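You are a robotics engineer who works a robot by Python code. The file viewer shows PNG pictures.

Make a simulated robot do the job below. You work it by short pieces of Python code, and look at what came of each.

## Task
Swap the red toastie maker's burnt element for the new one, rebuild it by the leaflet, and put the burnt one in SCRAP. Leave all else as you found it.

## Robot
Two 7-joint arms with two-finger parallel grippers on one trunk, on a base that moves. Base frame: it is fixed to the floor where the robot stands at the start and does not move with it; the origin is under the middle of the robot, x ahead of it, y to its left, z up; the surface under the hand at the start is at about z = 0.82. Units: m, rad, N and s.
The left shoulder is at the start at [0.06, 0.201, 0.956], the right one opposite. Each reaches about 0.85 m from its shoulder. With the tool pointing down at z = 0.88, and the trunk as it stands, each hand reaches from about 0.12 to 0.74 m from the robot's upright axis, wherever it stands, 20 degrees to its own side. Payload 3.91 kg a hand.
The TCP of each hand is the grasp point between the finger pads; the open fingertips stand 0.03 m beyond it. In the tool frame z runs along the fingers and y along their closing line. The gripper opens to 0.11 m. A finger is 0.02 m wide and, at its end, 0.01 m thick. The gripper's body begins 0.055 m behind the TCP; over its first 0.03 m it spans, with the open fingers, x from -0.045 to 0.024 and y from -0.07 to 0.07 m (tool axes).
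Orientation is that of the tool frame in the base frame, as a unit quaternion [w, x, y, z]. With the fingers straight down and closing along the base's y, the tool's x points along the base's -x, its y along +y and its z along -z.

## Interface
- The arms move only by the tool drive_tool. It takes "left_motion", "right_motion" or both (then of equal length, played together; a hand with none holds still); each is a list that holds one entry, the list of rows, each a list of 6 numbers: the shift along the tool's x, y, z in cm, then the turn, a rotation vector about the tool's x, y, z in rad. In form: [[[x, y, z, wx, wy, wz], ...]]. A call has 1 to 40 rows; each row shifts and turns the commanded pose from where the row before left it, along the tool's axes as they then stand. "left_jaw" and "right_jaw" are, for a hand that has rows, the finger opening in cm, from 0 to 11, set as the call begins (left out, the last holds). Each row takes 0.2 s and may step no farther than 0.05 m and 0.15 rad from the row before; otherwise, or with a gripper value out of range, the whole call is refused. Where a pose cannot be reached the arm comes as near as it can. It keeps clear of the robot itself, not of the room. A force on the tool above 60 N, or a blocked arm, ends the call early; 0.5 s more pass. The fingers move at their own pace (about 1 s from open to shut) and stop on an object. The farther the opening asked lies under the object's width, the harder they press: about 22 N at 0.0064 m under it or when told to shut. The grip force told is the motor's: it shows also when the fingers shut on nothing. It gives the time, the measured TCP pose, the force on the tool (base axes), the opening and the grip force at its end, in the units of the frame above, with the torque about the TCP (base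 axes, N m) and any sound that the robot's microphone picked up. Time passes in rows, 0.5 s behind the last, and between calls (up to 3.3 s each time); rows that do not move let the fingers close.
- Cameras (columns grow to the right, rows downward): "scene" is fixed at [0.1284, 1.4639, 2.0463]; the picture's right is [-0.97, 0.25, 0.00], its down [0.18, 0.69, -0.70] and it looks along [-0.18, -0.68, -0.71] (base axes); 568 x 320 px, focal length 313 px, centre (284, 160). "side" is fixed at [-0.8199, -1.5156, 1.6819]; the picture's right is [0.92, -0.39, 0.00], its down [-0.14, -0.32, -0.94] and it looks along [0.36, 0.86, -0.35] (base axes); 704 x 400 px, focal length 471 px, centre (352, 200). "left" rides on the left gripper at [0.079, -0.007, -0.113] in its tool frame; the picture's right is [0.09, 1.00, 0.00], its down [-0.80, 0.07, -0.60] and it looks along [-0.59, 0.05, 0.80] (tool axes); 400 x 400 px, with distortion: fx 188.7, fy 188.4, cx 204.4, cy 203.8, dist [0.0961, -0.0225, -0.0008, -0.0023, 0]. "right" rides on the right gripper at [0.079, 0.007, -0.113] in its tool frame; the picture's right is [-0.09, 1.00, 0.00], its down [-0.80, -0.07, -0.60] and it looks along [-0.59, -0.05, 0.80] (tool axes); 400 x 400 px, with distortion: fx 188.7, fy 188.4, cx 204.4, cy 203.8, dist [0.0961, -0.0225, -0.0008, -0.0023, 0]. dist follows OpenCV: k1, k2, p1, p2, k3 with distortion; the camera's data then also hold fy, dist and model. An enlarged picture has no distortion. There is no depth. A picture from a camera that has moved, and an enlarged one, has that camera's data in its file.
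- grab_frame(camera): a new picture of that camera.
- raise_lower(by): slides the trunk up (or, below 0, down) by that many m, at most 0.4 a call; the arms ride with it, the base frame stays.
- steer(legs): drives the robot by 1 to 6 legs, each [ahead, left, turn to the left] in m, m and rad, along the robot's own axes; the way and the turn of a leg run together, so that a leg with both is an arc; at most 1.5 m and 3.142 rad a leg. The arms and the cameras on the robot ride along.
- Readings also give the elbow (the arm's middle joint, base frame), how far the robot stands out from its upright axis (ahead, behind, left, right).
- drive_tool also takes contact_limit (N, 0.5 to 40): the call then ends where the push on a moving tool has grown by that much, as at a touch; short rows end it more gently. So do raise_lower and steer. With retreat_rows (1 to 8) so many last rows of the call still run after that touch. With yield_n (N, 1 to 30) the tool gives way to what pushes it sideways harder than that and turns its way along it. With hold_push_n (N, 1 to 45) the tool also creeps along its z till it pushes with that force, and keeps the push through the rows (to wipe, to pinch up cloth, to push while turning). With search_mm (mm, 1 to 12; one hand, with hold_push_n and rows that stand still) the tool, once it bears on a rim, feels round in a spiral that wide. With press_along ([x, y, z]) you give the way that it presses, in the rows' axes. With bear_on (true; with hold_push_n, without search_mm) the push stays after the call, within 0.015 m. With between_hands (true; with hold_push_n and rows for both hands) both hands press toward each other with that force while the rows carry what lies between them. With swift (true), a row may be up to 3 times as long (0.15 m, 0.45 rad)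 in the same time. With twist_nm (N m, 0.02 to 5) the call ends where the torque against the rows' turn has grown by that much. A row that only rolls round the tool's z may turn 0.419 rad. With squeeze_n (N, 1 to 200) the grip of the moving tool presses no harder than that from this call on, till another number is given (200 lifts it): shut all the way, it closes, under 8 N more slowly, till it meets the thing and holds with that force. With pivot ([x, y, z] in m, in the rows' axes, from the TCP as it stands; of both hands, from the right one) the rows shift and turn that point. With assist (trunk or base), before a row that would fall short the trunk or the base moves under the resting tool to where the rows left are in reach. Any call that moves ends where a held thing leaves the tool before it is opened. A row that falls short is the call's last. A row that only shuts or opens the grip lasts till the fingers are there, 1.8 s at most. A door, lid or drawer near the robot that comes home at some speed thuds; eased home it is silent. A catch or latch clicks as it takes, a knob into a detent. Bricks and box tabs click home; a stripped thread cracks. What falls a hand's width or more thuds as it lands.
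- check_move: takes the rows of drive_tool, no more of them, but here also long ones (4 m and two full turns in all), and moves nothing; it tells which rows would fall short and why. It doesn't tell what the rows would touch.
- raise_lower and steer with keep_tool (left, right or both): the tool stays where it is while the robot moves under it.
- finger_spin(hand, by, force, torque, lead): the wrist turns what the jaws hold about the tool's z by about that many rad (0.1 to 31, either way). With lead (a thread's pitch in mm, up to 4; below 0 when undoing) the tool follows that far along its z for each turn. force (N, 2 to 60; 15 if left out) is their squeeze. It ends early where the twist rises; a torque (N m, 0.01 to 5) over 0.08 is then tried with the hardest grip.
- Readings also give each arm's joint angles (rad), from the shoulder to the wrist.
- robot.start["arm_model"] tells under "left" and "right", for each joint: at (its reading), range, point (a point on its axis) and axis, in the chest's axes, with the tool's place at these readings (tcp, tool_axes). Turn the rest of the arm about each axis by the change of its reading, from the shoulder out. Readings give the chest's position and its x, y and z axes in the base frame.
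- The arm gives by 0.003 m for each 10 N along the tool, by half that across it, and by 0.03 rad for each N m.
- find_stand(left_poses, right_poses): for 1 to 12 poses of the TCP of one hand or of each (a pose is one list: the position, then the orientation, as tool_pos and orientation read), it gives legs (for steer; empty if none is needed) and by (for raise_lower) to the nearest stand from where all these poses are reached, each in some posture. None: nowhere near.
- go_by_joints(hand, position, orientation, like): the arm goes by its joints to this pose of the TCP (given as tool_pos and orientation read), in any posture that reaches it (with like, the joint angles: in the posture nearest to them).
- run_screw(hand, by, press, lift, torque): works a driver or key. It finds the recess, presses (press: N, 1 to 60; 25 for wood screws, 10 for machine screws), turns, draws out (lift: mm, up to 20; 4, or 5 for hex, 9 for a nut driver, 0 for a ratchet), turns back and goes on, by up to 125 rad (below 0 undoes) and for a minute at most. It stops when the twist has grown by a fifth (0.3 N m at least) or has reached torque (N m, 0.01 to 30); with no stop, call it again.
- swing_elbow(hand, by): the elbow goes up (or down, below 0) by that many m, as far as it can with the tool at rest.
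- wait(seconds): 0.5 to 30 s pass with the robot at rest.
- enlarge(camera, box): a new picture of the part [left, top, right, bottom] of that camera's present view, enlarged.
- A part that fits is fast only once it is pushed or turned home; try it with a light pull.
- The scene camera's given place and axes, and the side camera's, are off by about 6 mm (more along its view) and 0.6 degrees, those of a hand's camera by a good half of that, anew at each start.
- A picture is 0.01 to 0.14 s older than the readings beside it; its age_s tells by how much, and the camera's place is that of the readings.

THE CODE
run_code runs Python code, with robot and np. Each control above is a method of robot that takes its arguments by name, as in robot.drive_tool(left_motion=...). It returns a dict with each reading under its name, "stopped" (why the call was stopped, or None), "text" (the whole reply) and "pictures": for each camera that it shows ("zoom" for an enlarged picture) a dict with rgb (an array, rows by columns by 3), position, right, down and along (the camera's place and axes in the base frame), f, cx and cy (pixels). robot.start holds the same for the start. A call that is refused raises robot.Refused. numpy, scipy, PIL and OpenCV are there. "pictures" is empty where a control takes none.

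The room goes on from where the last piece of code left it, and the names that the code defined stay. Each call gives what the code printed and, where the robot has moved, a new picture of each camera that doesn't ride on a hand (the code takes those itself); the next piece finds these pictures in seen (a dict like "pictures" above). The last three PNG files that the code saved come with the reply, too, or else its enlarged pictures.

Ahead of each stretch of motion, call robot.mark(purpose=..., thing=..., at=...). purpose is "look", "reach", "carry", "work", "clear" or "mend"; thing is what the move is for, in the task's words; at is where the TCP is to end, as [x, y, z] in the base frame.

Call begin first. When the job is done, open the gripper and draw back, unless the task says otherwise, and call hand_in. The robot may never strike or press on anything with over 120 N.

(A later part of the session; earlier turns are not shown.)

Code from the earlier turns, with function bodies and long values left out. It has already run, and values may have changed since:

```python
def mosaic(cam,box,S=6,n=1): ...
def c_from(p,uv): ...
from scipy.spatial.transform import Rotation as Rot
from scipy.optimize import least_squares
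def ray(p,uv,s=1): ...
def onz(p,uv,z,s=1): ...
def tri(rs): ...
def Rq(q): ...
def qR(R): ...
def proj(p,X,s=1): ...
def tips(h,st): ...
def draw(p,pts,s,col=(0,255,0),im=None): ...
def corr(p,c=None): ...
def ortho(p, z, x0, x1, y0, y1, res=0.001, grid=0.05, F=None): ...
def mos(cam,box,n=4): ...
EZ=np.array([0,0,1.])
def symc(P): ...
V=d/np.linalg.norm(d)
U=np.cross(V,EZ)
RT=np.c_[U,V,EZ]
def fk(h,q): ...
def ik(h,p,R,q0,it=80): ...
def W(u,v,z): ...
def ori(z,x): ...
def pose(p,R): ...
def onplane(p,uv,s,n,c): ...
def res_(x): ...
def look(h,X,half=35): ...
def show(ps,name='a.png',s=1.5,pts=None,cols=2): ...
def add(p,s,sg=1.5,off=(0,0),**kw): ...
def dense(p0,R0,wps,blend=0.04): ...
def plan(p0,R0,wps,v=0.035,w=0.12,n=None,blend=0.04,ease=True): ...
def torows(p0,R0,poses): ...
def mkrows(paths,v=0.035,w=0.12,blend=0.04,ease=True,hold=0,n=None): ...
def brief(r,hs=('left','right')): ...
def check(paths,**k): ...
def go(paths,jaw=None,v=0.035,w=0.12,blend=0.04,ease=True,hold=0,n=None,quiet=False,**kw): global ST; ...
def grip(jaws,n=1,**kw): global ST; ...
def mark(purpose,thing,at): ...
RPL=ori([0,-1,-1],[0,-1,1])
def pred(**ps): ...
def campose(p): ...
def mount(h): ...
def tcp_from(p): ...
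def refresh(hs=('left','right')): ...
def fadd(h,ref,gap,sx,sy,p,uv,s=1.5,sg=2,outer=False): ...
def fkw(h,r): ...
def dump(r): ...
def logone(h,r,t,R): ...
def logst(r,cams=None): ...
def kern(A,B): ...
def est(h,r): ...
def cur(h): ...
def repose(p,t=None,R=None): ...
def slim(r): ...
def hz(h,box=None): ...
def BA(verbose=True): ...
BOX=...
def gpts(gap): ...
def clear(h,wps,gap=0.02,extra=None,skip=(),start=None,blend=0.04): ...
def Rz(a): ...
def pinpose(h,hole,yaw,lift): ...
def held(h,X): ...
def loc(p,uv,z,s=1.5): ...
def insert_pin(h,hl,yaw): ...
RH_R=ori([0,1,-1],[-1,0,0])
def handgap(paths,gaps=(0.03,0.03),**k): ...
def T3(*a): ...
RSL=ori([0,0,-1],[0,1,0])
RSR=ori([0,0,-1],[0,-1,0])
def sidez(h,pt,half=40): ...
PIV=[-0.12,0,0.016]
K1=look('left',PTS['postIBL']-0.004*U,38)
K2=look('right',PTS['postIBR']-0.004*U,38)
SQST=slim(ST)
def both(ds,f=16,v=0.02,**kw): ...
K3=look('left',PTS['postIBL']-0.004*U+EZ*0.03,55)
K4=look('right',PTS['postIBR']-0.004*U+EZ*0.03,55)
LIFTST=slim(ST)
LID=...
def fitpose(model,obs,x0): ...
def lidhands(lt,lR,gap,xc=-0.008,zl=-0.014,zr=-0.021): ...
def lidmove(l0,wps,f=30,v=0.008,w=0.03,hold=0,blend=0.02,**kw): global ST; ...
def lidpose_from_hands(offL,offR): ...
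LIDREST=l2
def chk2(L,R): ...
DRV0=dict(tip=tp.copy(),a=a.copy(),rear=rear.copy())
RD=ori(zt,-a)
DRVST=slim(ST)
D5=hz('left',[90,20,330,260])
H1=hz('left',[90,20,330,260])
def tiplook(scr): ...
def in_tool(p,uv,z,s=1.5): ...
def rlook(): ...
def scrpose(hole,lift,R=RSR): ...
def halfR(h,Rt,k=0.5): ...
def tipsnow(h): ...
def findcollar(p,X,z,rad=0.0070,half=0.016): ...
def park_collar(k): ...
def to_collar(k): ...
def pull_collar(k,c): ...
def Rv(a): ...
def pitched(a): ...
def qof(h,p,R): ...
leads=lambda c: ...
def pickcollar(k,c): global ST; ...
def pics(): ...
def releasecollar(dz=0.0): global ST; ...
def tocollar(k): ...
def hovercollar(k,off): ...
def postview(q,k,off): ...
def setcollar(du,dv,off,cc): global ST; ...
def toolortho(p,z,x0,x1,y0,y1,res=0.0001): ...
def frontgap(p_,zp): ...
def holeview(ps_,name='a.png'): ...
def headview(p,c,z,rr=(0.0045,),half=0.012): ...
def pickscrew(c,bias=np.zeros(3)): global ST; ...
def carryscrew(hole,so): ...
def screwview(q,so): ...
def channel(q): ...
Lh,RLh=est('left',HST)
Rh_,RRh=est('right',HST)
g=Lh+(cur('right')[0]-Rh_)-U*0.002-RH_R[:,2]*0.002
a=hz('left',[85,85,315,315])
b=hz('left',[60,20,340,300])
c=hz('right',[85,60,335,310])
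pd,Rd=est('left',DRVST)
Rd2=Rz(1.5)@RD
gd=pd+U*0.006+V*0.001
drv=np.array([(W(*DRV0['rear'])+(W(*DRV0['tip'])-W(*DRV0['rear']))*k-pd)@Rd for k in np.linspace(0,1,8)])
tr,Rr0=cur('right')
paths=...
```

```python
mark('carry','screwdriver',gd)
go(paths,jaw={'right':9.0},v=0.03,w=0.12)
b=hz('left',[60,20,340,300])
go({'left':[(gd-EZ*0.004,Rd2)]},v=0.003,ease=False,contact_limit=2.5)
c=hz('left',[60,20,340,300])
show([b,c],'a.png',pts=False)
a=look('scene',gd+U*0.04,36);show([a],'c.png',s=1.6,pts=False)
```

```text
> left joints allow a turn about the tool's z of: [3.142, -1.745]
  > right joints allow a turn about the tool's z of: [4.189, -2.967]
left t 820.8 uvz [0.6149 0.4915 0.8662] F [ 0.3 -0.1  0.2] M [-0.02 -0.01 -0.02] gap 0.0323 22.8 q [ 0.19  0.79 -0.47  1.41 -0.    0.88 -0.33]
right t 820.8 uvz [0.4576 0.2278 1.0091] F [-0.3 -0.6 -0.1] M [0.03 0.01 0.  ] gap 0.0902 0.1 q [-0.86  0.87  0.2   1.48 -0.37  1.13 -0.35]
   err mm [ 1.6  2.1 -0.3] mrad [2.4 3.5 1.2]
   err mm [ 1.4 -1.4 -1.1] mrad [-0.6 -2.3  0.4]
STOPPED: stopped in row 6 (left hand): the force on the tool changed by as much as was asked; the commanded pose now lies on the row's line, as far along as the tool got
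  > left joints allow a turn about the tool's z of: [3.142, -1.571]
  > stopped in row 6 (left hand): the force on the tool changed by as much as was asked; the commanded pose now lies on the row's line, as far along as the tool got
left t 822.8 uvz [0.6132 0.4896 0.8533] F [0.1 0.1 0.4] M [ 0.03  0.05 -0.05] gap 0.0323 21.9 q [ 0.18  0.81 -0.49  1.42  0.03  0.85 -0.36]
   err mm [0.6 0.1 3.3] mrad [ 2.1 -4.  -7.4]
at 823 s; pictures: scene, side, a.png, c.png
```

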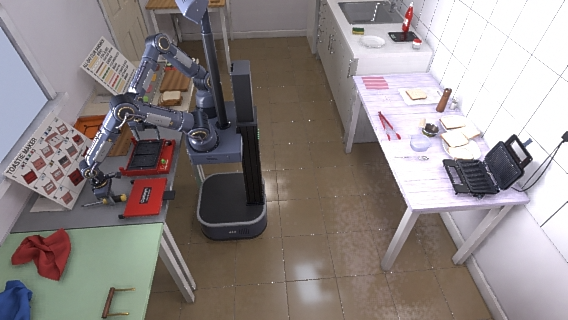

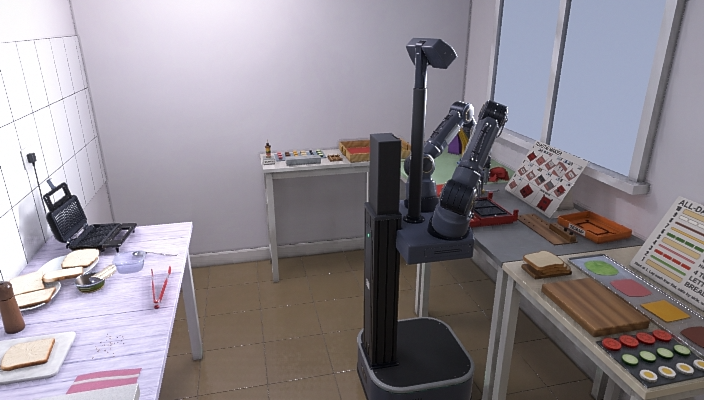

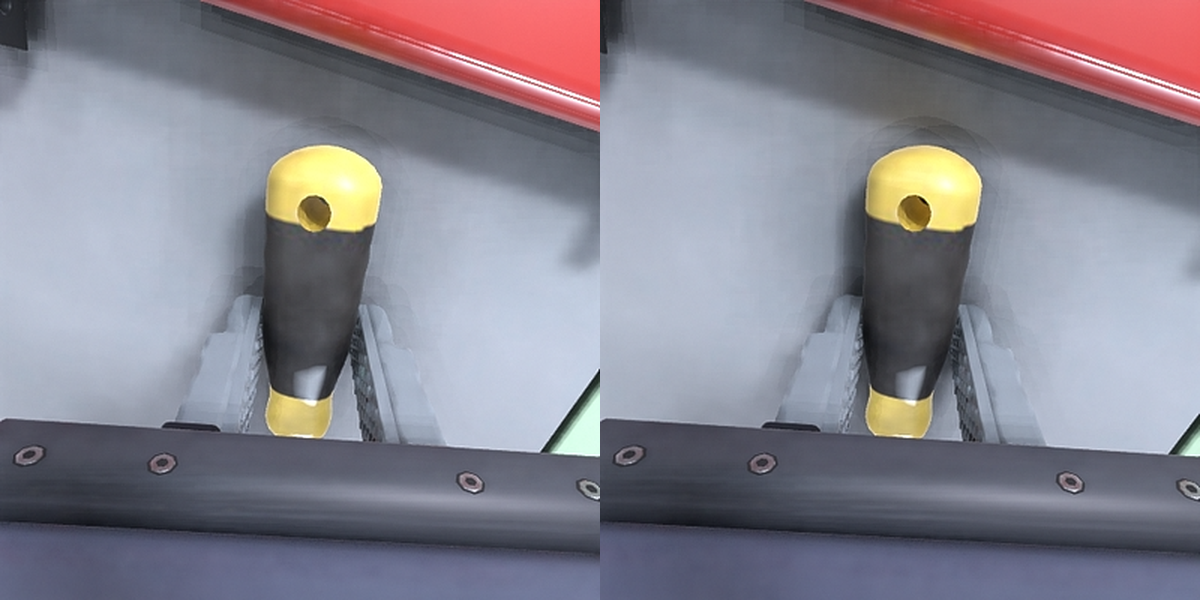

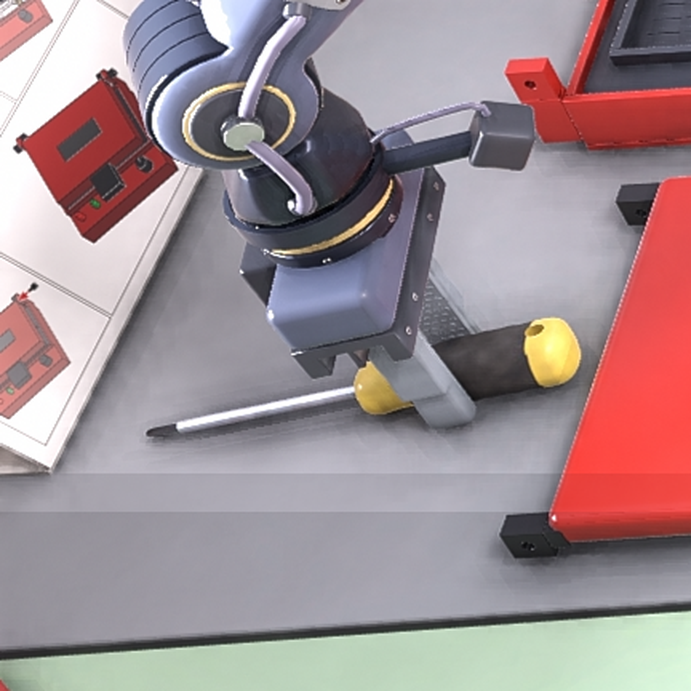

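```python
tl,Rl_=cur('left');tr,Rr0=cur('right')
mark('clear','screwdriver',tl+EZ*0.06)
ST=robot.drive_tool(left_motion=[[[0]*6]*2],left_jaw=5.6);brief(ST,['left'])
c=hz('left',[60,20,340,300])
go({'left':[(tl+EZ*0.05,None)]},v=0.025,quiet=True)
lt,lR=LIDREST
(gl,Rgl),(gr,Rgr)=lidhands(lt,lR,0.008,-0.006,-0.023,-0.023)
print(gl@RT,gr@RT)
paths={'left':[(W(0.56,0.55,0.96),halfR('left',Rgl)),(gl+EZ*0.08,Rgl),(gl+EZ*0.035,Rgl)],'right':[(gr+EZ*0.10,Rgr),(gr+EZ*0.035,Rgr)]}
BOX['drv']=([0.548,0.46,0.82],[0.76,0.52,0.858])
clear('left',paths['left'],0.09);clear('right',paths['right'],0.09);handgap(paths,gaps=(0.09,0.09));check(paths,v=0.03)
show([c],'a.png',pts=False)
a=look('scene',gd+U*0.04,36);show([a],'c.png',s=1.6,pts=False)
```

```text
> left_mean force: [0.07, -0.16, 0.21]
  > right_mean force: [-0.27, 0.04, -0.05]
  > left joints allow a turn about the tool's z of: [3.142, -1.571]
left t 823.7 uvz [0.613  0.4896 0.8531] F [ 0.5  0.3 -0.5] M [ 0.   -0.01 -0.01] gap 0.0562 0.1 q [ 0.18  0.81 -0.49  1.42  0.03  0.85 -0.36]
[0.4458 0.6184 0.8629] [0.4457 0.3644 0.8626]
left clear mm {('fing', 'lid'): 13, ('fing', 'drv'): 21}
right clear mm {('fing', 'tub'): 17, ('fing', 'lid'): 13}
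hand gap mm [177, 173, 168, 164, 160, 146, 129, 115, 106, 103, 99, 97, 106, 116, 123, 130, 130, 129]
{'left': 18, 'right': 18}
every row is in reach
at 825 s; pictures: scene, side, a.png, c.png
```

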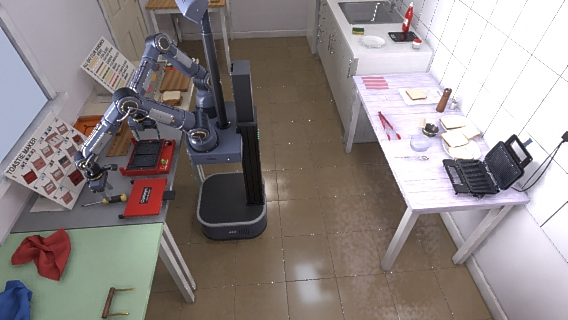

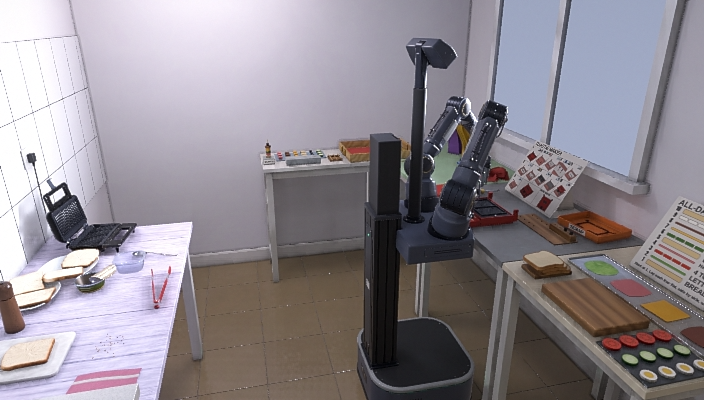

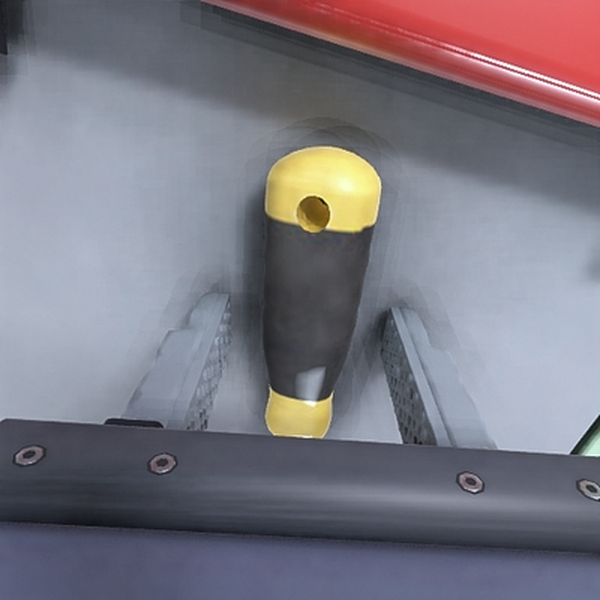

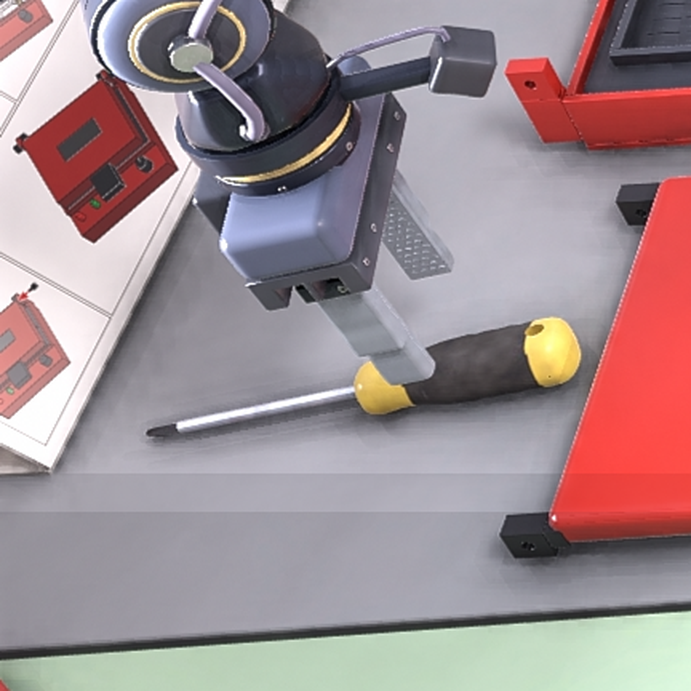

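```python
(gl,Rgl),(gr,Rgr)=lidhands(lt,lR,0.007,-0.006,-0.023,-0.023)
paths={'left':[(W(0.56,0.55,0.96),halfR('left',Rgl)),(gl+EZ*0.085,Rgl,0.03),(gl,Rgl)],'right':[(gr+EZ*0.10,Rgr,0.03),(gr,Rgr)]}
clear('left',paths['left'],0.09);clear('right',paths['right'],0.09)
mark('reach','lid',gl)
go(paths,jaw={'left':9.0},v=0.028,hold=1)
A1=hz('left',[60,60,340,340]);A2=hz('right',[60,60,340,340])
mp=np.array([lt+lR@np.array(LID[k]) for k in LID])
show([A1,A2],'a.png',s=2,pts=mp)
```

```text
left clear mm {('fing', 'table'): 12, ('fing', 'lid'): 5, ('fing', 'drv'): 21}
right clear mm {('fing', 'table'): 12, ('fing', 'tub'): 18, ('fing', 'lid'): 5}
  > left joints allow a turn about the tool's z of: [1.047, -5.411]
  > right joints allow a turn about the tool's z of: [3.84, -2.967]
left t 829.3 uvz [0.4464 0.6162 0.8614] F [ 1.  -0.3  0.7] M [-0.02  0.01 -0.01] gap 0.0901 0.0 q [ 0.8   0.52 -0.17  1.66 -0.19  0.69 -2.37]
right t 829.3 uvz [0.4473 0.3642 0.8618] F [-0.2  0.3  0.6] M [-0.02  0.01  0.  ] gap 0.0902 0.0 q [-1.    1.42  0.17  1.   -0.39  1.07 -0.27]
   err mm [ 0.5 -2.2 -1.7] mrad [-0.4  2.   5.3]
   err mm [ 1.3 -0.8 -0.1] mrad [-2.3 -1.6  0.4]
at 829 s; pictures: scene, side, a.png
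```

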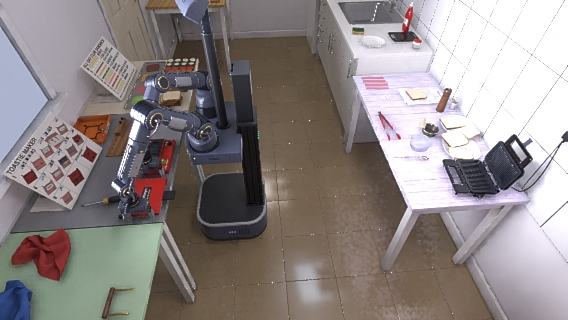

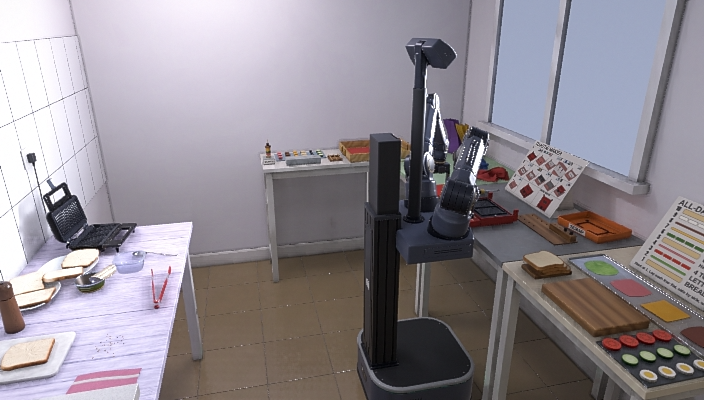

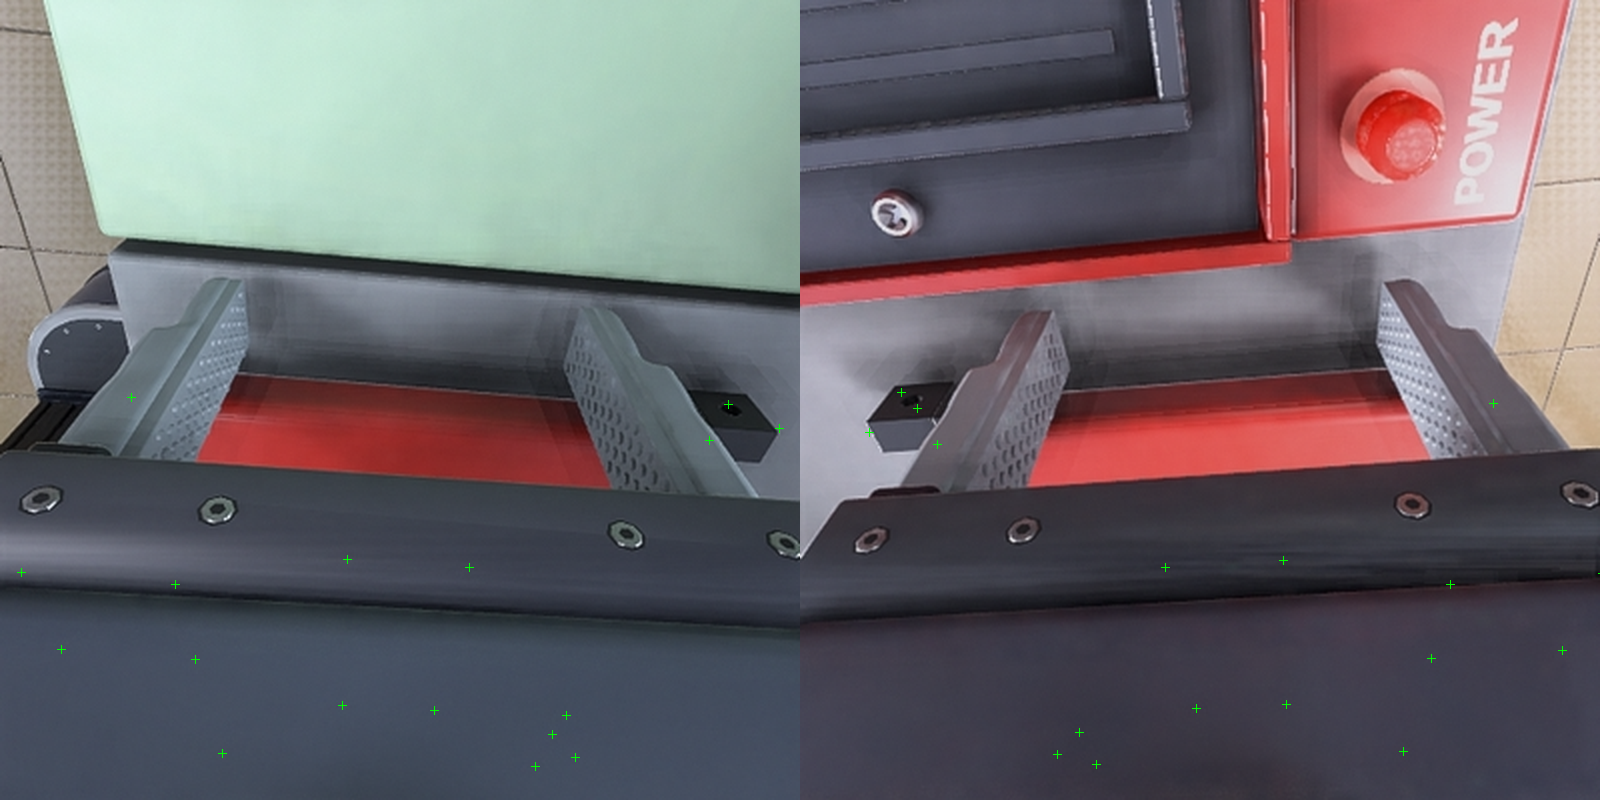

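```python
k1=look('left',lt+lR@np.array(LID['knHoleL']),25);k2=look('right',lt+lR@np.array(LID['knHoleR']),25)
show([k1,k2],'a.png',pts=False)
print(loc(A1,(731,409),0.8372,2)@RT,loc(A2,(109,400),0.8372,2)@RT)
print(cur('left')[0]@RT,cur('right')[0]@RT)
# reference: knuckle top outer back corner in the tools when the lid was held on the maker
print(in_tool(K1,(299,320),0.9017-0.8875),in_tool(K2,(303,305),0.9022-0.8875))
print(in_tool(K3,(351,357),0.9017-0.8875),in_tool(K4,(261,352),0.9022-0.8875))
print(in_tool(K3,(258,317),0.9017-0.877),in_tool(K4,(346,310),0.9022-0.877))
```

```text
[0.5441 0.5989 0.8372] [0.5432 0.3785 0.8372]
[0.4463 0.6152 0.8612] [0.447  0.3646 0.8625]
[-0.0105  0.1052  0.0142] [-0.0103 -0.1042  0.0147]
[-0.0098  0.105   0.0142] [-0.0107 -0.1043  0.0147]
[-0.0106  0.0958  0.0247] [-0.0109 -0.0955  0.0252]
at 829 s; pictures: a.png
```

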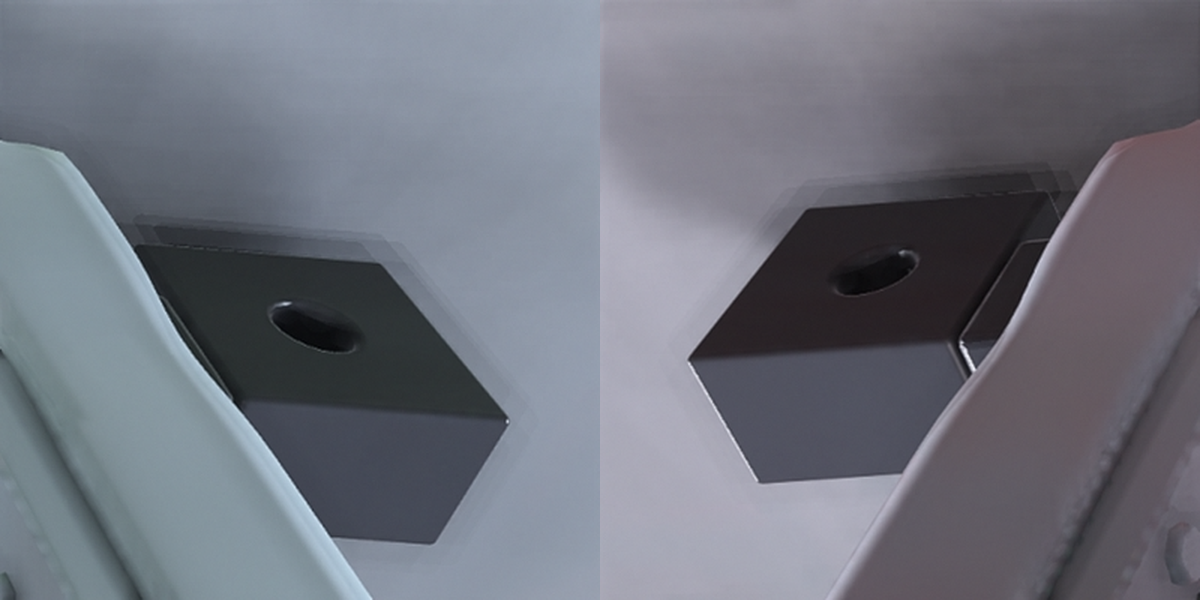

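```python
tl,Rl_=cur('left');tr,Rr0=cur('right')
go({'left':[(W(0.4478,0.6098,0.8622),RSL)],'right':[(W(0.4478,0.3676,0.8622),RSR)]},n=3,ease=False)
Rc={h:cur(h)[1] for h in('left','right')}
mark('work','lid',W(0.4478,0.6094,0.8622))
ST=robot.drive_tool(left_motion=[[[0.]*6]*8],right_motion=[[[0.]*6]*8],hold_push_n=30,between_hands=True,pivot=PIV);brief(ST)
def knuckles(name='a.png',half=28):
    a=look('left',held('left',[-0.0105,0.097,0.024])[0],half);b=look('right',held('right',[-0.0105,-0.097,0.024])[0],half)
    show([a,b],name,pts=False);return a,b
Q1,Q2=knuckles()
for h in Rc: print(h,cur(h)[0]@RT,Rot.from_matrix(cur(h)[1]@Rc[h].T).as_rotvec()@RT*1000)
```

```text
> left joints allow a turn about the tool's z of: [1.222, -5.236]
  > right joints allow a turn about the tool's z of: [3.84, -2.967]
left t 830.4 uvz [0.4458 0.6101 0.8646] F [-0.8 -0.1  0.6] M [0.01 0.01 0.01] gap 0.0901 0.0 q [ 0.79  0.51 -0.17  1.68 -0.19  0.68 -2.37]
right t 830.4 uvz [0.4464 0.3689 0.8625] F [0.1 0.2 0.4] M [-0.02 -0.03  0.01] gap 0.0902 0.1 q [-1.    1.44  0.17  0.98 -0.39  1.08 -0.28]
   err mm [-0.6 -0.1  1.1] mrad [ 1.1 -2.6 -1.1]
   err mm [-1.5  1.   0.2] mrad [-0.7 -0.9  0.3]
  > left_mean force: [3.79, 22.62, -1.45]
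  > right_mean force: [-5.48, -24.03, 4.27]
  > left joints allow a turn about the tool's z of: [1.222, -5.236]
  > right joints allow a turn about the tool's z of: [3.665, -2.967]
left t 832.1 uvz [0.4471 0.6095 0.8649] F [ 0.1 29.  -1.6] M [0.3  0.16 0.02] gap 0.0905 0.6 q [ 0.77  0.5  -0.19  1.7  -0.22  0.65 -2.33]
right t 832.1 uvz [0.4472 0.3722 0.8627] F [ -1.3 -31.    4.1] M [-0.22 -0.01  0.15] gap 0.0904 0.1 q [-1.01  1.46  0.17  0.92 -0.39  1.13 -0.28]
left [0.4464 0.6086 0.8654] [26.8092  2.0317  4.4726]
right [0.4476 0.3718 0.8626] [-26.5687  -0.438    2.4323]
at 832 s; pictures: scene, side, a.png
```

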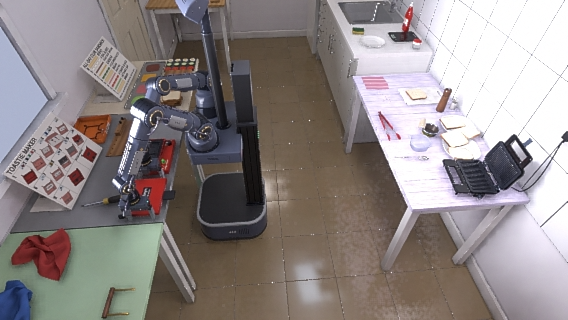

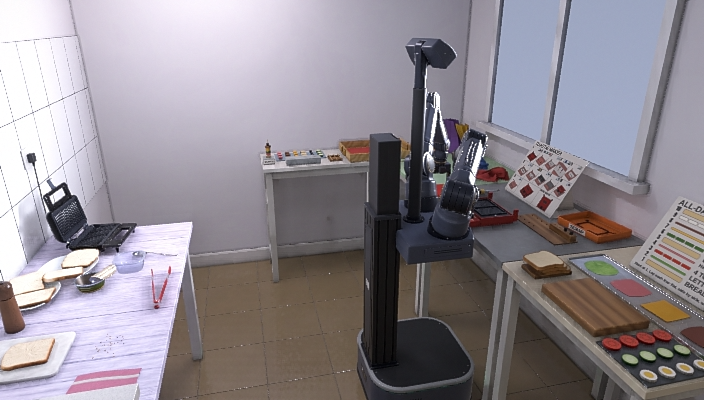

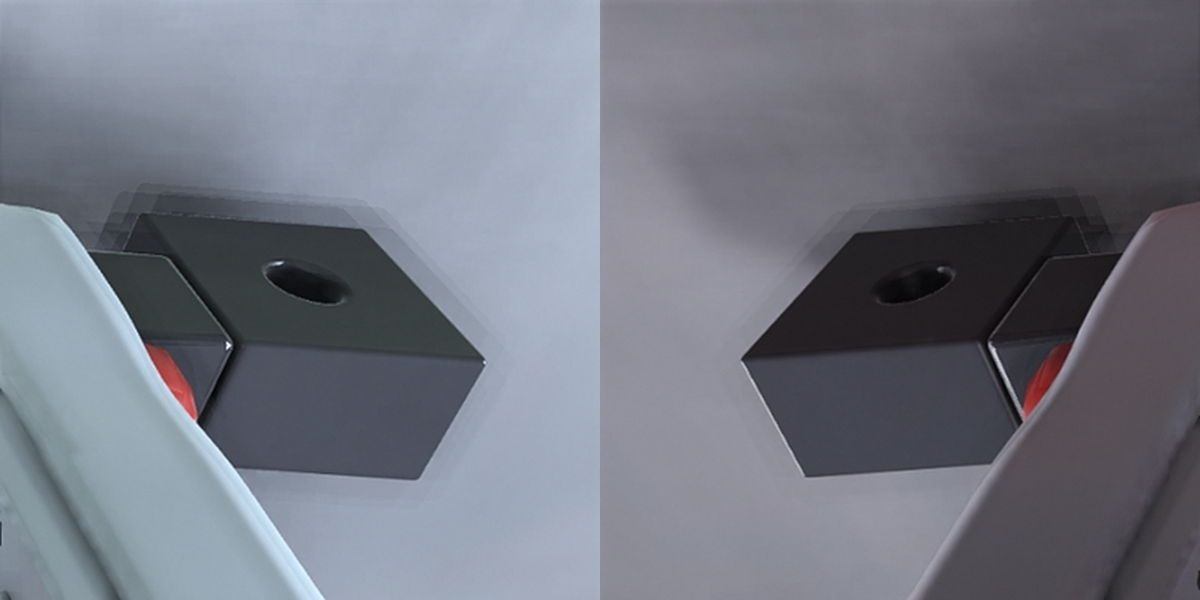

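```python
def lidgo(c0,wps,f=30,v=0.008,w=0.02,hold=0,blend=0.025,ease=True,n=None,**kw):
    # wps: absolute centre positions and rotation relative to now
    global ST
    I=np.eye(3);poses=plan(c0,I,wps,v,w,n,blend,ease);rows={}
    for h in('left','right'):
        p=cur(h)[0];R=Rc[h]
        rows[h]=torows(p,R,[(q+S@(p-c0),S@R) for q,S in poses])+[[0.]*6]*hold
    N=len(rows['left']);print(N,'rows')
    for i in range(0,N,40):
        ST=robot.drive_tool(left_motion=[rows['left'][i:i+40]],right_motion=[rows['right'][i:i+40]],hold_push_n=f,between_hands=True,**kw)
        if ST['stopped']: break
    if not ST['stopped']:
        for h in Rc: Rc[h]=poses[-1][1]@Rc[h]
    brief(ST);return poses[-1]
def lidc(): return (cur('left')[0]+cur('right')[0])/2
c0=lidc();LC0=c0.copy()
mark('carry','lid',W(0.5058,0.3344,0.902))
lidgo(c0,[(c0+EZ*0.035,np.eye(3))],v=0.006)
Q3,Q4=knuckles()
show([Q1,Q2,Q3,Q4],'a.png',pts=False)
```

```text
8 rows
  > left joints allow a turn about the tool's z of: [0.873, -5.236]
  > right joints allow a turn about the tool's z of: [3.665, -2.967]
left t 834.1 uvz [0.4473 0.6083 0.8973] F [ 0.1 30.4 -2.8] M [ 0.41  0.11 -0.1 ] gap 0.0905 0.5 q [ 0.75  0.42 -0.19  1.7  -0.23  0.73 -2.32]
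right t 834.1 uvz [0.4477 0.3724 0.8921] F [ -0.2 -30.8  -2.9] M [-0.28 -0.1   0.07] gap 0.0904 0.7 q [-1.02  1.41  0.18  0.92 -0.38  1.19 -0.29]
at 834 s; pictures: scene, side, a.png
```

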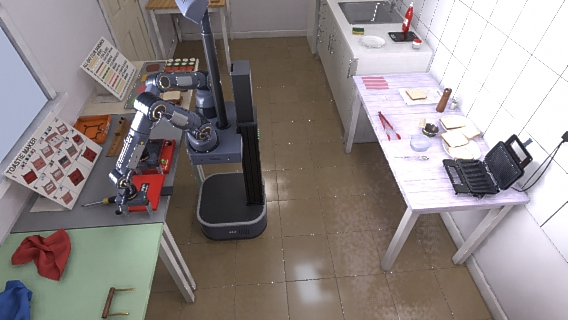

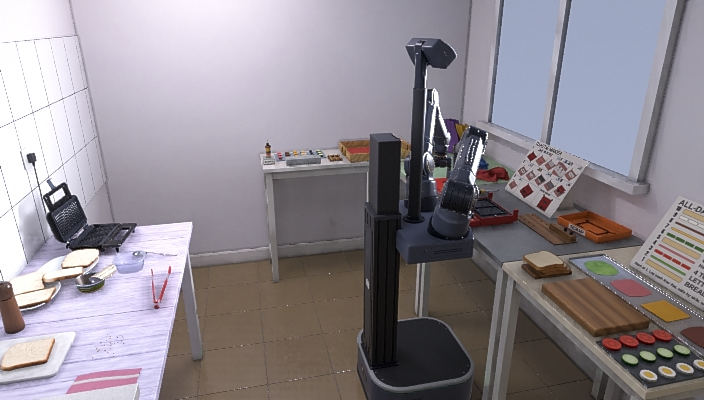

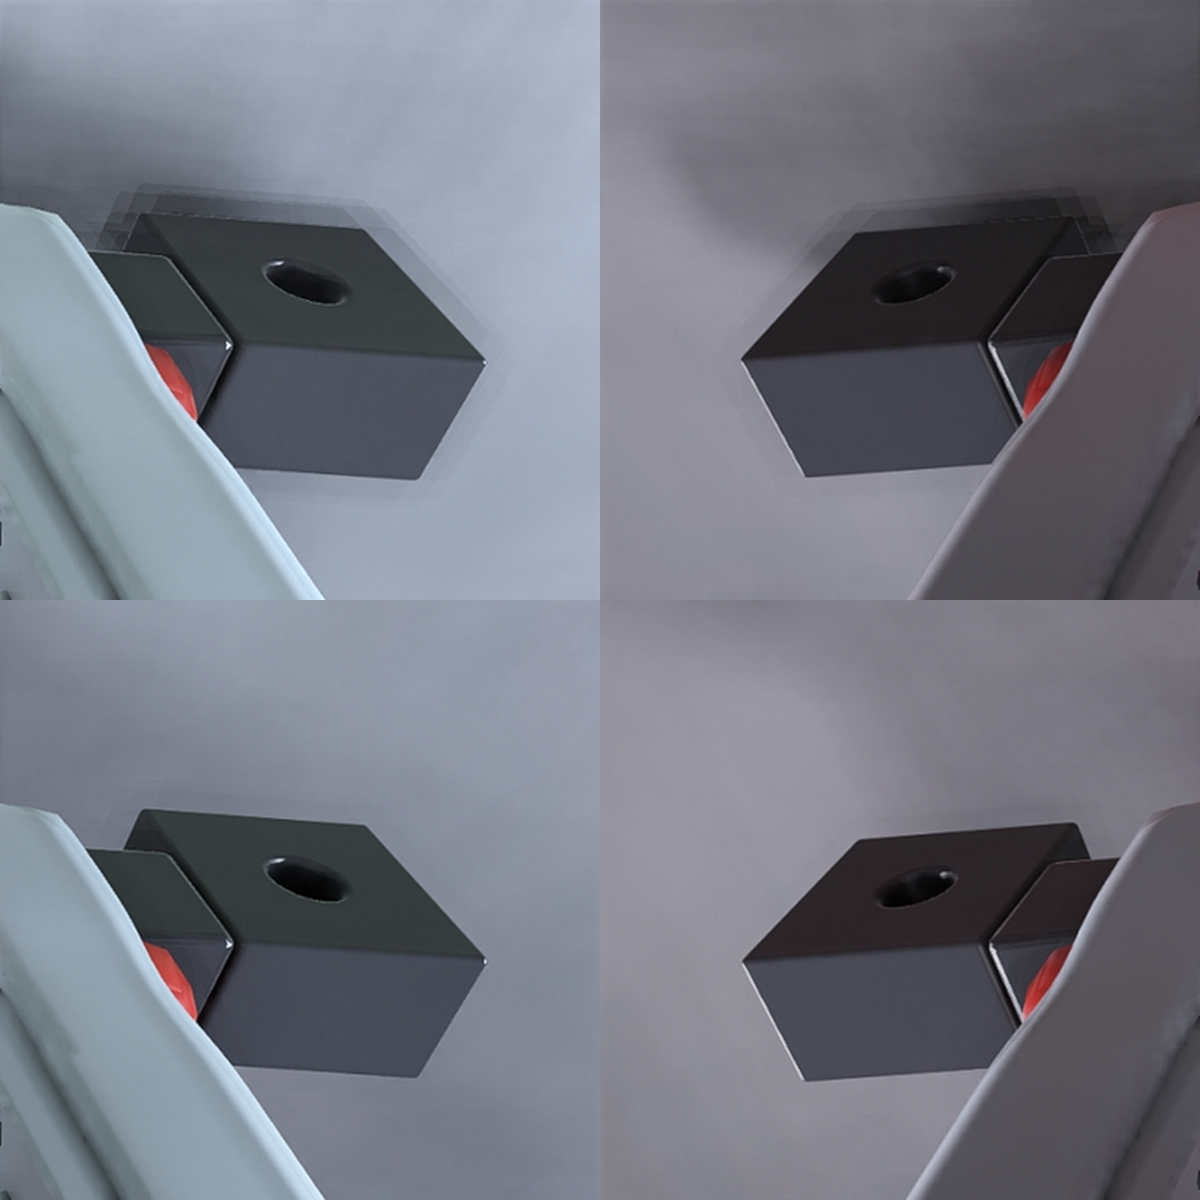

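```python
c0=lidc();print(c0@RT)
Rlv=Rot.from_rotvec(U*-0.011).as_matrix()
wps=[(np.r_[c0[:2],0.944],np.eye(3)),(W(0.5058,0.2157,0.944),Rlv),(W(0.5058,0.2157,0.935),Rlv)]
lidgo(c0,wps,n=40,blend=0.03)
a=look('left',held('left',[-0.0105,0.097,0.04])[0],36);b=look('right',held('right',[-0.0105,-0.097,0.04])[0],36)
Q5,Q6=a,b
show([a,b],'a.png',pts=False)
a_=mos('scene',[115,128,185,182],n=3);show([a_],'c.png',s=1.6,pts=False)
```

```text
[0.4472 0.4905 0.8957]
40 rows
  > left joints allow a turn about the tool's z of: [1.92, -5.585]
  > right joints allow a turn about the tool's z of: [4.712, -2.967]
left t 842.5 uvz [0.5038 0.3316 0.9336] F [-0.9 29.3 -3.7] M [ 0.3   0.13 -0.17] gap 0.0905 0.2 q [ 0.11  0.33 -0.05  2.09 -0.52  0.74 -1.33]
right t 842.5 uvz [0.5066 0.0946 0.9338] F [ -0.3 -29.7  -4.3] M [-0.26 -0.14  0.16] gap 0.0904 0.1 q [-0.61  0.79  0.1   1.79 -0.48  0.88 -0.52]
at 843 s; pictures: scene, side, a.png, c.png
```

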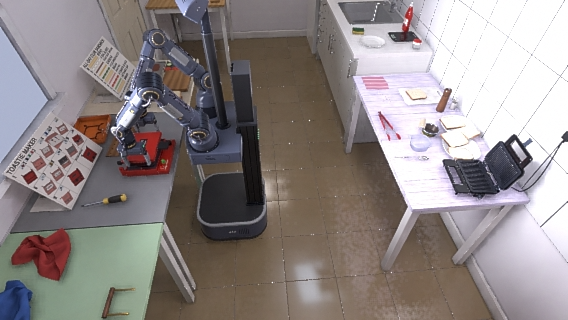

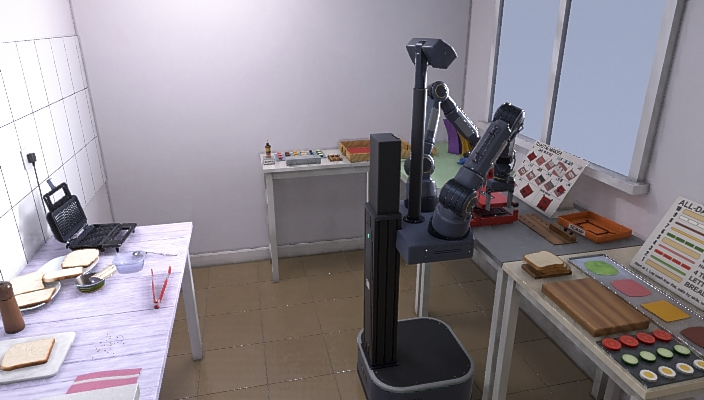

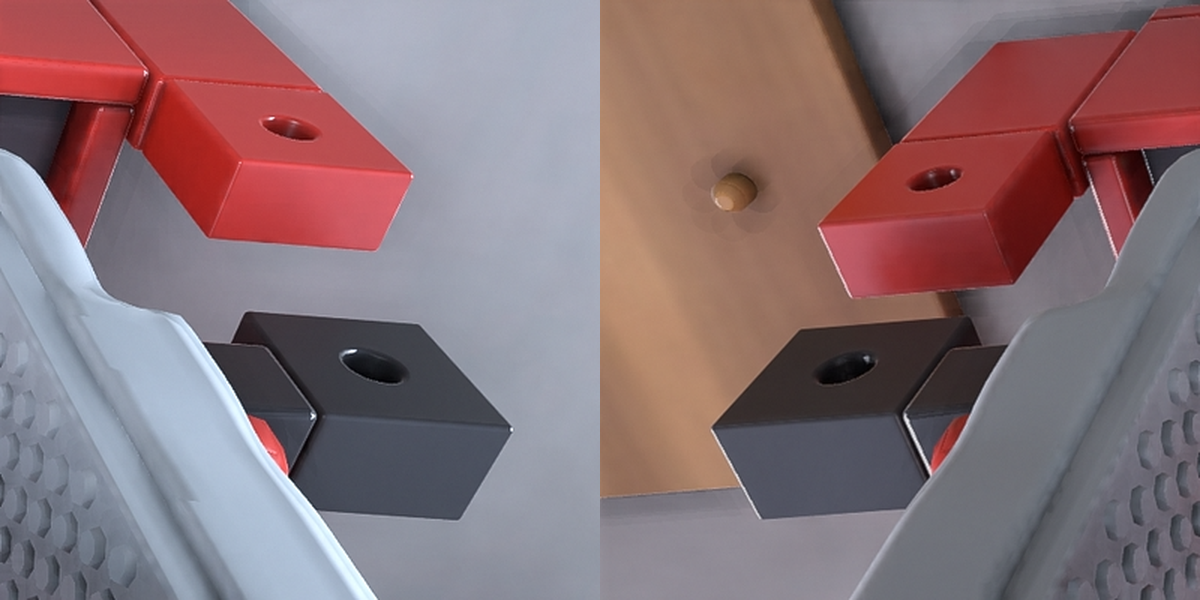

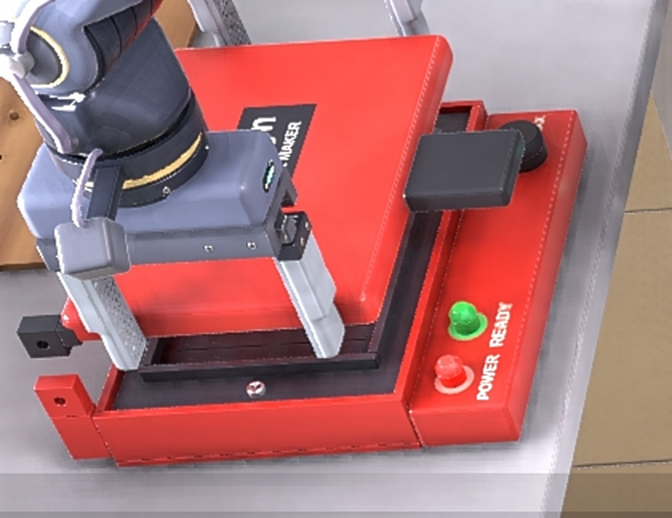

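```python
def kn_tool(p,uv,z):
    t,R=est(p['cam'],p['st']);return (loc(p,uv,z)-t)@R
kL=kn_tool(Q1,(486,362),0.8477);kR=kn_tool(Q2,(141,359),0.8477);print(kL,kR)
def relpose(pl_,pr_,L,Rr_):
    out={}
    for h,p,d,kz in(('left',pl_,L,kL[2]),('right',pr_,Rr_,kR[2])):
        t,R=est(h,p['st'])
        k=(t+R@in_tool(p,d['k'],kz))@RT
        po=np.array([loc(p,uv,0.8875)@RT for uv in d['p']])
        print(h,'knuckle',k,'in tool',in_tool(p,d['k'],kz),'\n   post',po.round(4).tolist(),'\n   post inner-back minus knuckle corner mm',((po[2]-k)*1000).round(2))
        out[h]=(k,po)
    return out
o=relpose(Q5,Q6,{'k':(512,430),'p':[(412,177),(241,162),(378,250),(209,236)]},{'k':(111,430),'p':[(218,226),(385,210),(251,298),(414,284)]})
print('as found')
for p,k,po in((K1,(299,320),[(350,230),(160,215),(306,307),(115,294)]),(K2,(303,305),[(260,226),(446,212),(302,302),(484,287)])):
    print(loc(p,k,0.8875)@RT,np.array([loc(p,uv,0.8875)@RT for uv in po]).round(4).tolist())
```

```text
[-0.0107  0.1085  0.0172] [-0.0087 -0.1046  0.0148]
left knuckle [0.6138 0.3217 0.9157] in tool [-0.0106  0.1083  0.0172] 
   post [[0.6111, 0.3354, 0.8875], [0.5917, 0.3354, 0.8875], [0.6113, 0.3262, 0.8875], [0.5916, 0.3262, 0.8875]] 
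   post inner-back minus knuckle corner mm [ -2.48   4.51 -28.17]
right knuckle [0.6115 0.1035 0.9175] in tool [-0.0092 -0.1047  0.0148] 
   post [[0.6114, 0.0962, 0.8875], [0.5919, 0.096, 0.8875], [0.6115, 0.1057, 0.8875], [0.5919, 0.1056, 0.8875]] 
   post inner-back minus knuckle corner mm [ -0.09   2.11 -29.99]
as found
[0.6112 0.3244 0.8875] [[0.6109, 0.3356, 0.8875], [0.5913, 0.3356, 0.8875], [0.6111, 0.326, 0.8875], [0.5908, 0.3259, 0.8875]]
[0.6105 0.1075 0.8875] [[0.6103, 0.0974, 0.8875], [0.5906, 0.0975, 0.8875], [0.6104, 0.1071, 0.8875], [0.5904, 0.1069, 0.8875]]
at 843 s; pictures: none, as the robot has not moved
```

```python
s1=look('scene',W(0.601,0.33,0.89),10);show([s1],'b.png',s=6,pts=False)
kh=T3((Q5,(374,366),1.5),(a_,(43,344),1.6));ph=T3((Q5,(291,128),1.5),(a_,(60,401),1.6));print(kh,ph,(ph[0]-kh[0])*1000)
```

```text
(array([0.6024, 0.3233, 0.9082]), [np.float64(0.2), np.float64(0.2)]) (array([0.6014, 0.3358, 0.8779]), [np.float64(0.1), np.float64(0.1)]) [ -1.0029  12.5052 -30.2968]
at 843 s; pictures: b.png
```

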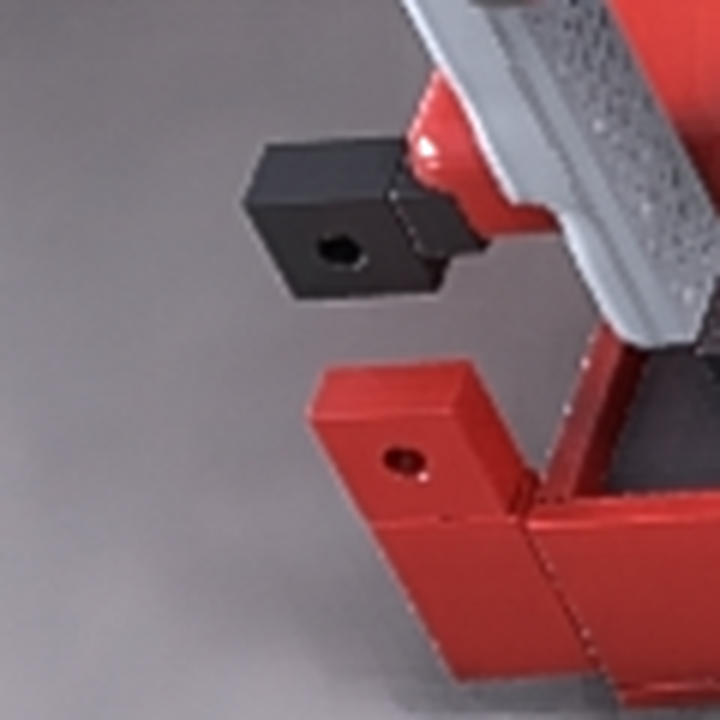

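```python
c0=lidc()
lidgo(c0,[(c0+U*-0.0006+V*0.0020-EZ*0.0075,Rot.from_rotvec(EZ*0.006).as_matrix())],n=3,ease=False,hold=1)
Q5,Q6=knuckles(half=32)
s1=look('scene',W(0.601,0.33,0.89),10);show([s1],'b.png',s=6,pts=False)
```

```text
4 rows
  > left joints allow a turn about the tool's z of: [1.92, -5.585]
  > right joints allow a turn about the tool's z of: [4.712, -2.967]
left t 843.5 uvz [0.5037 0.3334 0.9272] F [-0.  30.6 -2.7] M [ 0.32  0.17 -0.04] gap 0.0905 0.1 q [ 0.12  0.34 -0.06  2.09 -0.53  0.72 -1.32]
right t 843.5 uvz [0.5068 0.0957 0.9262] F [ -1.  -30.4  -3.4] M [-0.29 -0.17  0.17] gap 0.0904 0.1 q [-0.61  0.81  0.09  1.79 -0.48  0.86 -0.52]
at 844 s; pictures: scene, side, a.png, b.png
```

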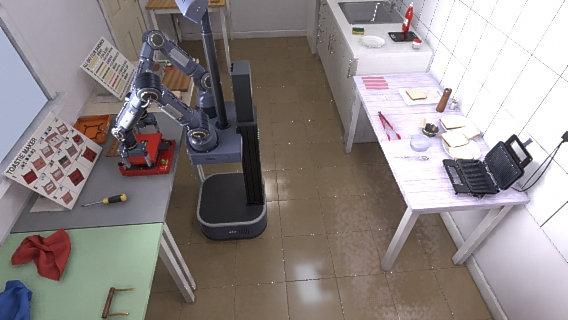

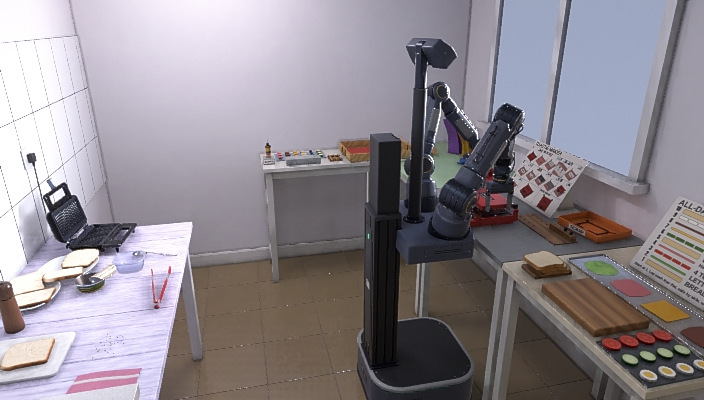

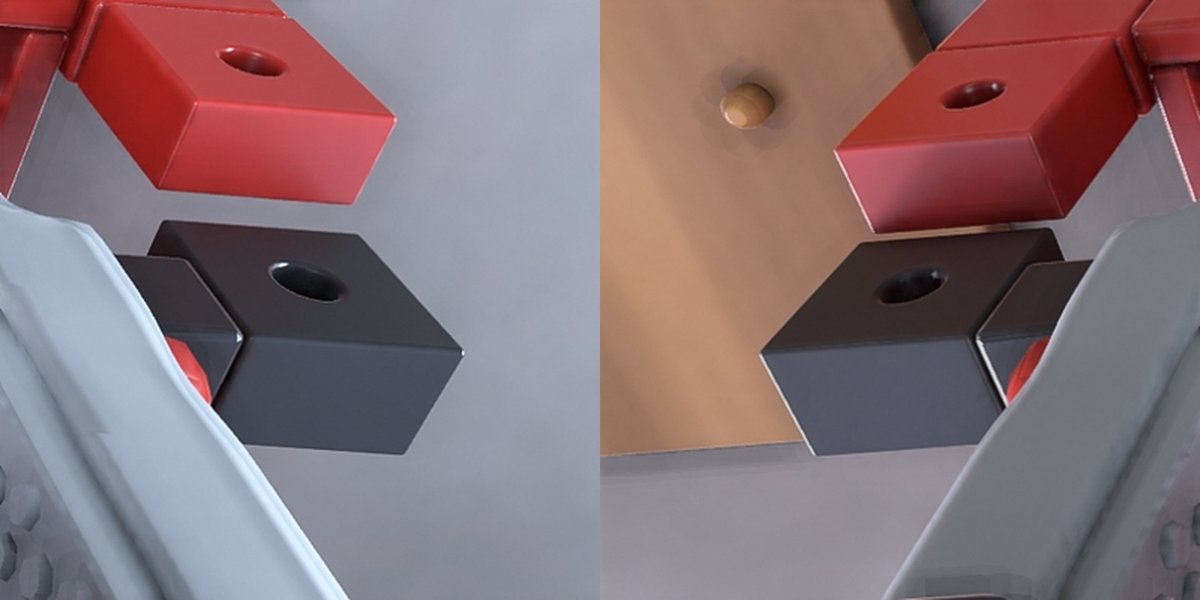

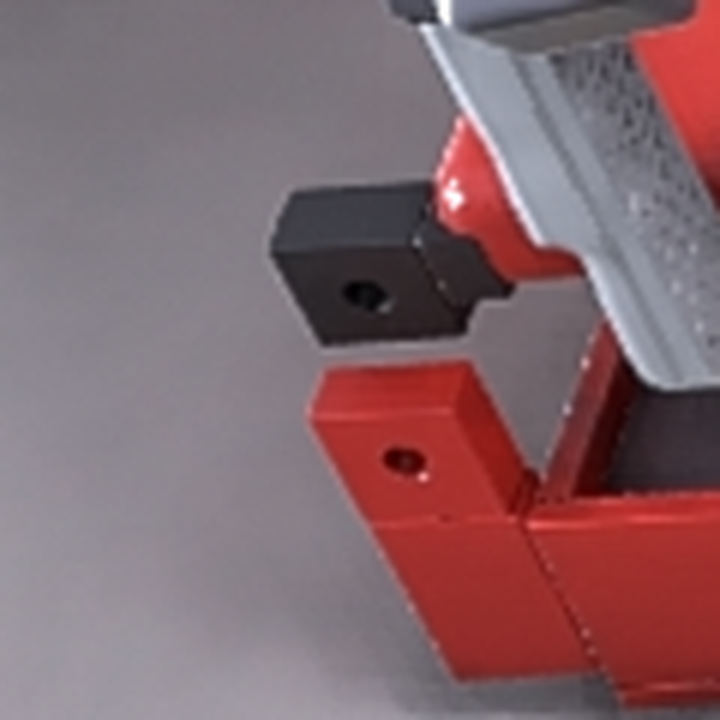

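```python
o=relpose(Q5,Q6,{'k':(464,353),'p':[(396,117),(196,101),(353,204),(158,188)]},{'k':(161,354),'p':[(234,151),(430,135),(274,233),(463,218)]})
kh=T3((Q5,(308,282),1.5),(s1,(367,296),6));ph=T3((Q5,(253,61),1.5),(s1,(404,461),6));print(kh,ph,(ph[0]-kh[0])*1000)
def boxfit(p,pts,uvs,x0,yaw=0):
    def res(x): return np.concatenate([proj(corr(p),W(*(x+np.array(a))),1.5)[0]-uv for a,uv in zip(pts,uvs)])
    s=least_squares(res,x0,x_scale=0.001);return s.x,np.abs(s.fun).max()
for w in (0.0196,):
    e=(0.02-w)/2
    pl1=boxfit(Q5,[(w/2,0.0047,0),(-w/2,0.0047,0),(w/2,-0.0047,0),(-w/2,-0.0047,0),(0,0.005,-0.0098)],[(396,117),(196,101),(353,204),(158,188),(253,61)],[0.601,0.331,0.8875])
    kl1=boxfit(Q5,[(w/2,0,0),(w/2,0,-w),(-w/2,0,-w),(0,0.0002,-0.0098)],[(464,353),(358,235),(163,220),(308,282)],[0.601,0.325,0.91])
    pr1=boxfit(Q6,[(w/2,-0.0047,0),(-w/2,-0.0047,0),(w/2,0.0047,0),(-w/2,0.0047,0),(0,-0.005,-0.0098)],[(234,151),(430,135),(274,233),(463,218),(373,95)],[0.601,0.102,0.8875])
    kr1=boxfit(Q6,[(w/2,0,0),(w/2,0,-w),(-w/2,0,-w),(0,-0.0002,-0.0098)],[(161,354),(261,242),(452,228),(311,287)],[0.601,0.107,0.91])
    print(pl1,kl1,(pl1[0]-kl1[0])*1000);print(pr1,kr1,(pr1[0]-kr1[0])*1000)
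```

```text
left knuckle [0.6126 0.3239 0.9084] in tool [-0.0105  0.1083  0.0172] 
   post [[0.6112, 0.3362, 0.8875], [0.5918, 0.3361, 0.8875], [0.6115, 0.3266, 0.8875], [0.5919, 0.3265, 0.8875]] 
   post inner-back minus knuckle corner mm [ -1.14   2.74 -20.9 ]
right knuckle [0.6106 0.1051 0.91  ] in tool [-0.0091 -0.1045  0.0148] 
   post [[0.6113, 0.0966, 0.8875], [0.5918, 0.0966, 0.8875], [0.6112, 0.1059, 0.8875], [0.5918, 0.1059, 0.8875]] 
   post inner-back minus knuckle corner mm [  0.57   0.79 -22.5 ]
(array([0.6018, 0.3248, 0.9001]), [np.float64(0.0), np.float64(0.0)]) (array([0.6011, 0.3367, 0.8789]), [np.float64(0.1), np.float64(0.1)]) [ -0.7084  11.8753 -21.1904]
(array([0.6017, 0.3312, 0.8873]), np.float64(1.956594489563301)) (array([0.6025, 0.3241, 0.9088]), np.float64(0.726163026430072)) [ -0.7543   7.1645 -21.4943]
(array([0.6023, 0.1019, 0.8862]), np.float64(0.6373372084436255)) (array([0.603 , 0.1067, 0.9074]), np.float64(0.8295068945260198)) [ -0.6397  -4.8357 -21.1616]
at 844 s; pictures: none, as the robot has not moved
```

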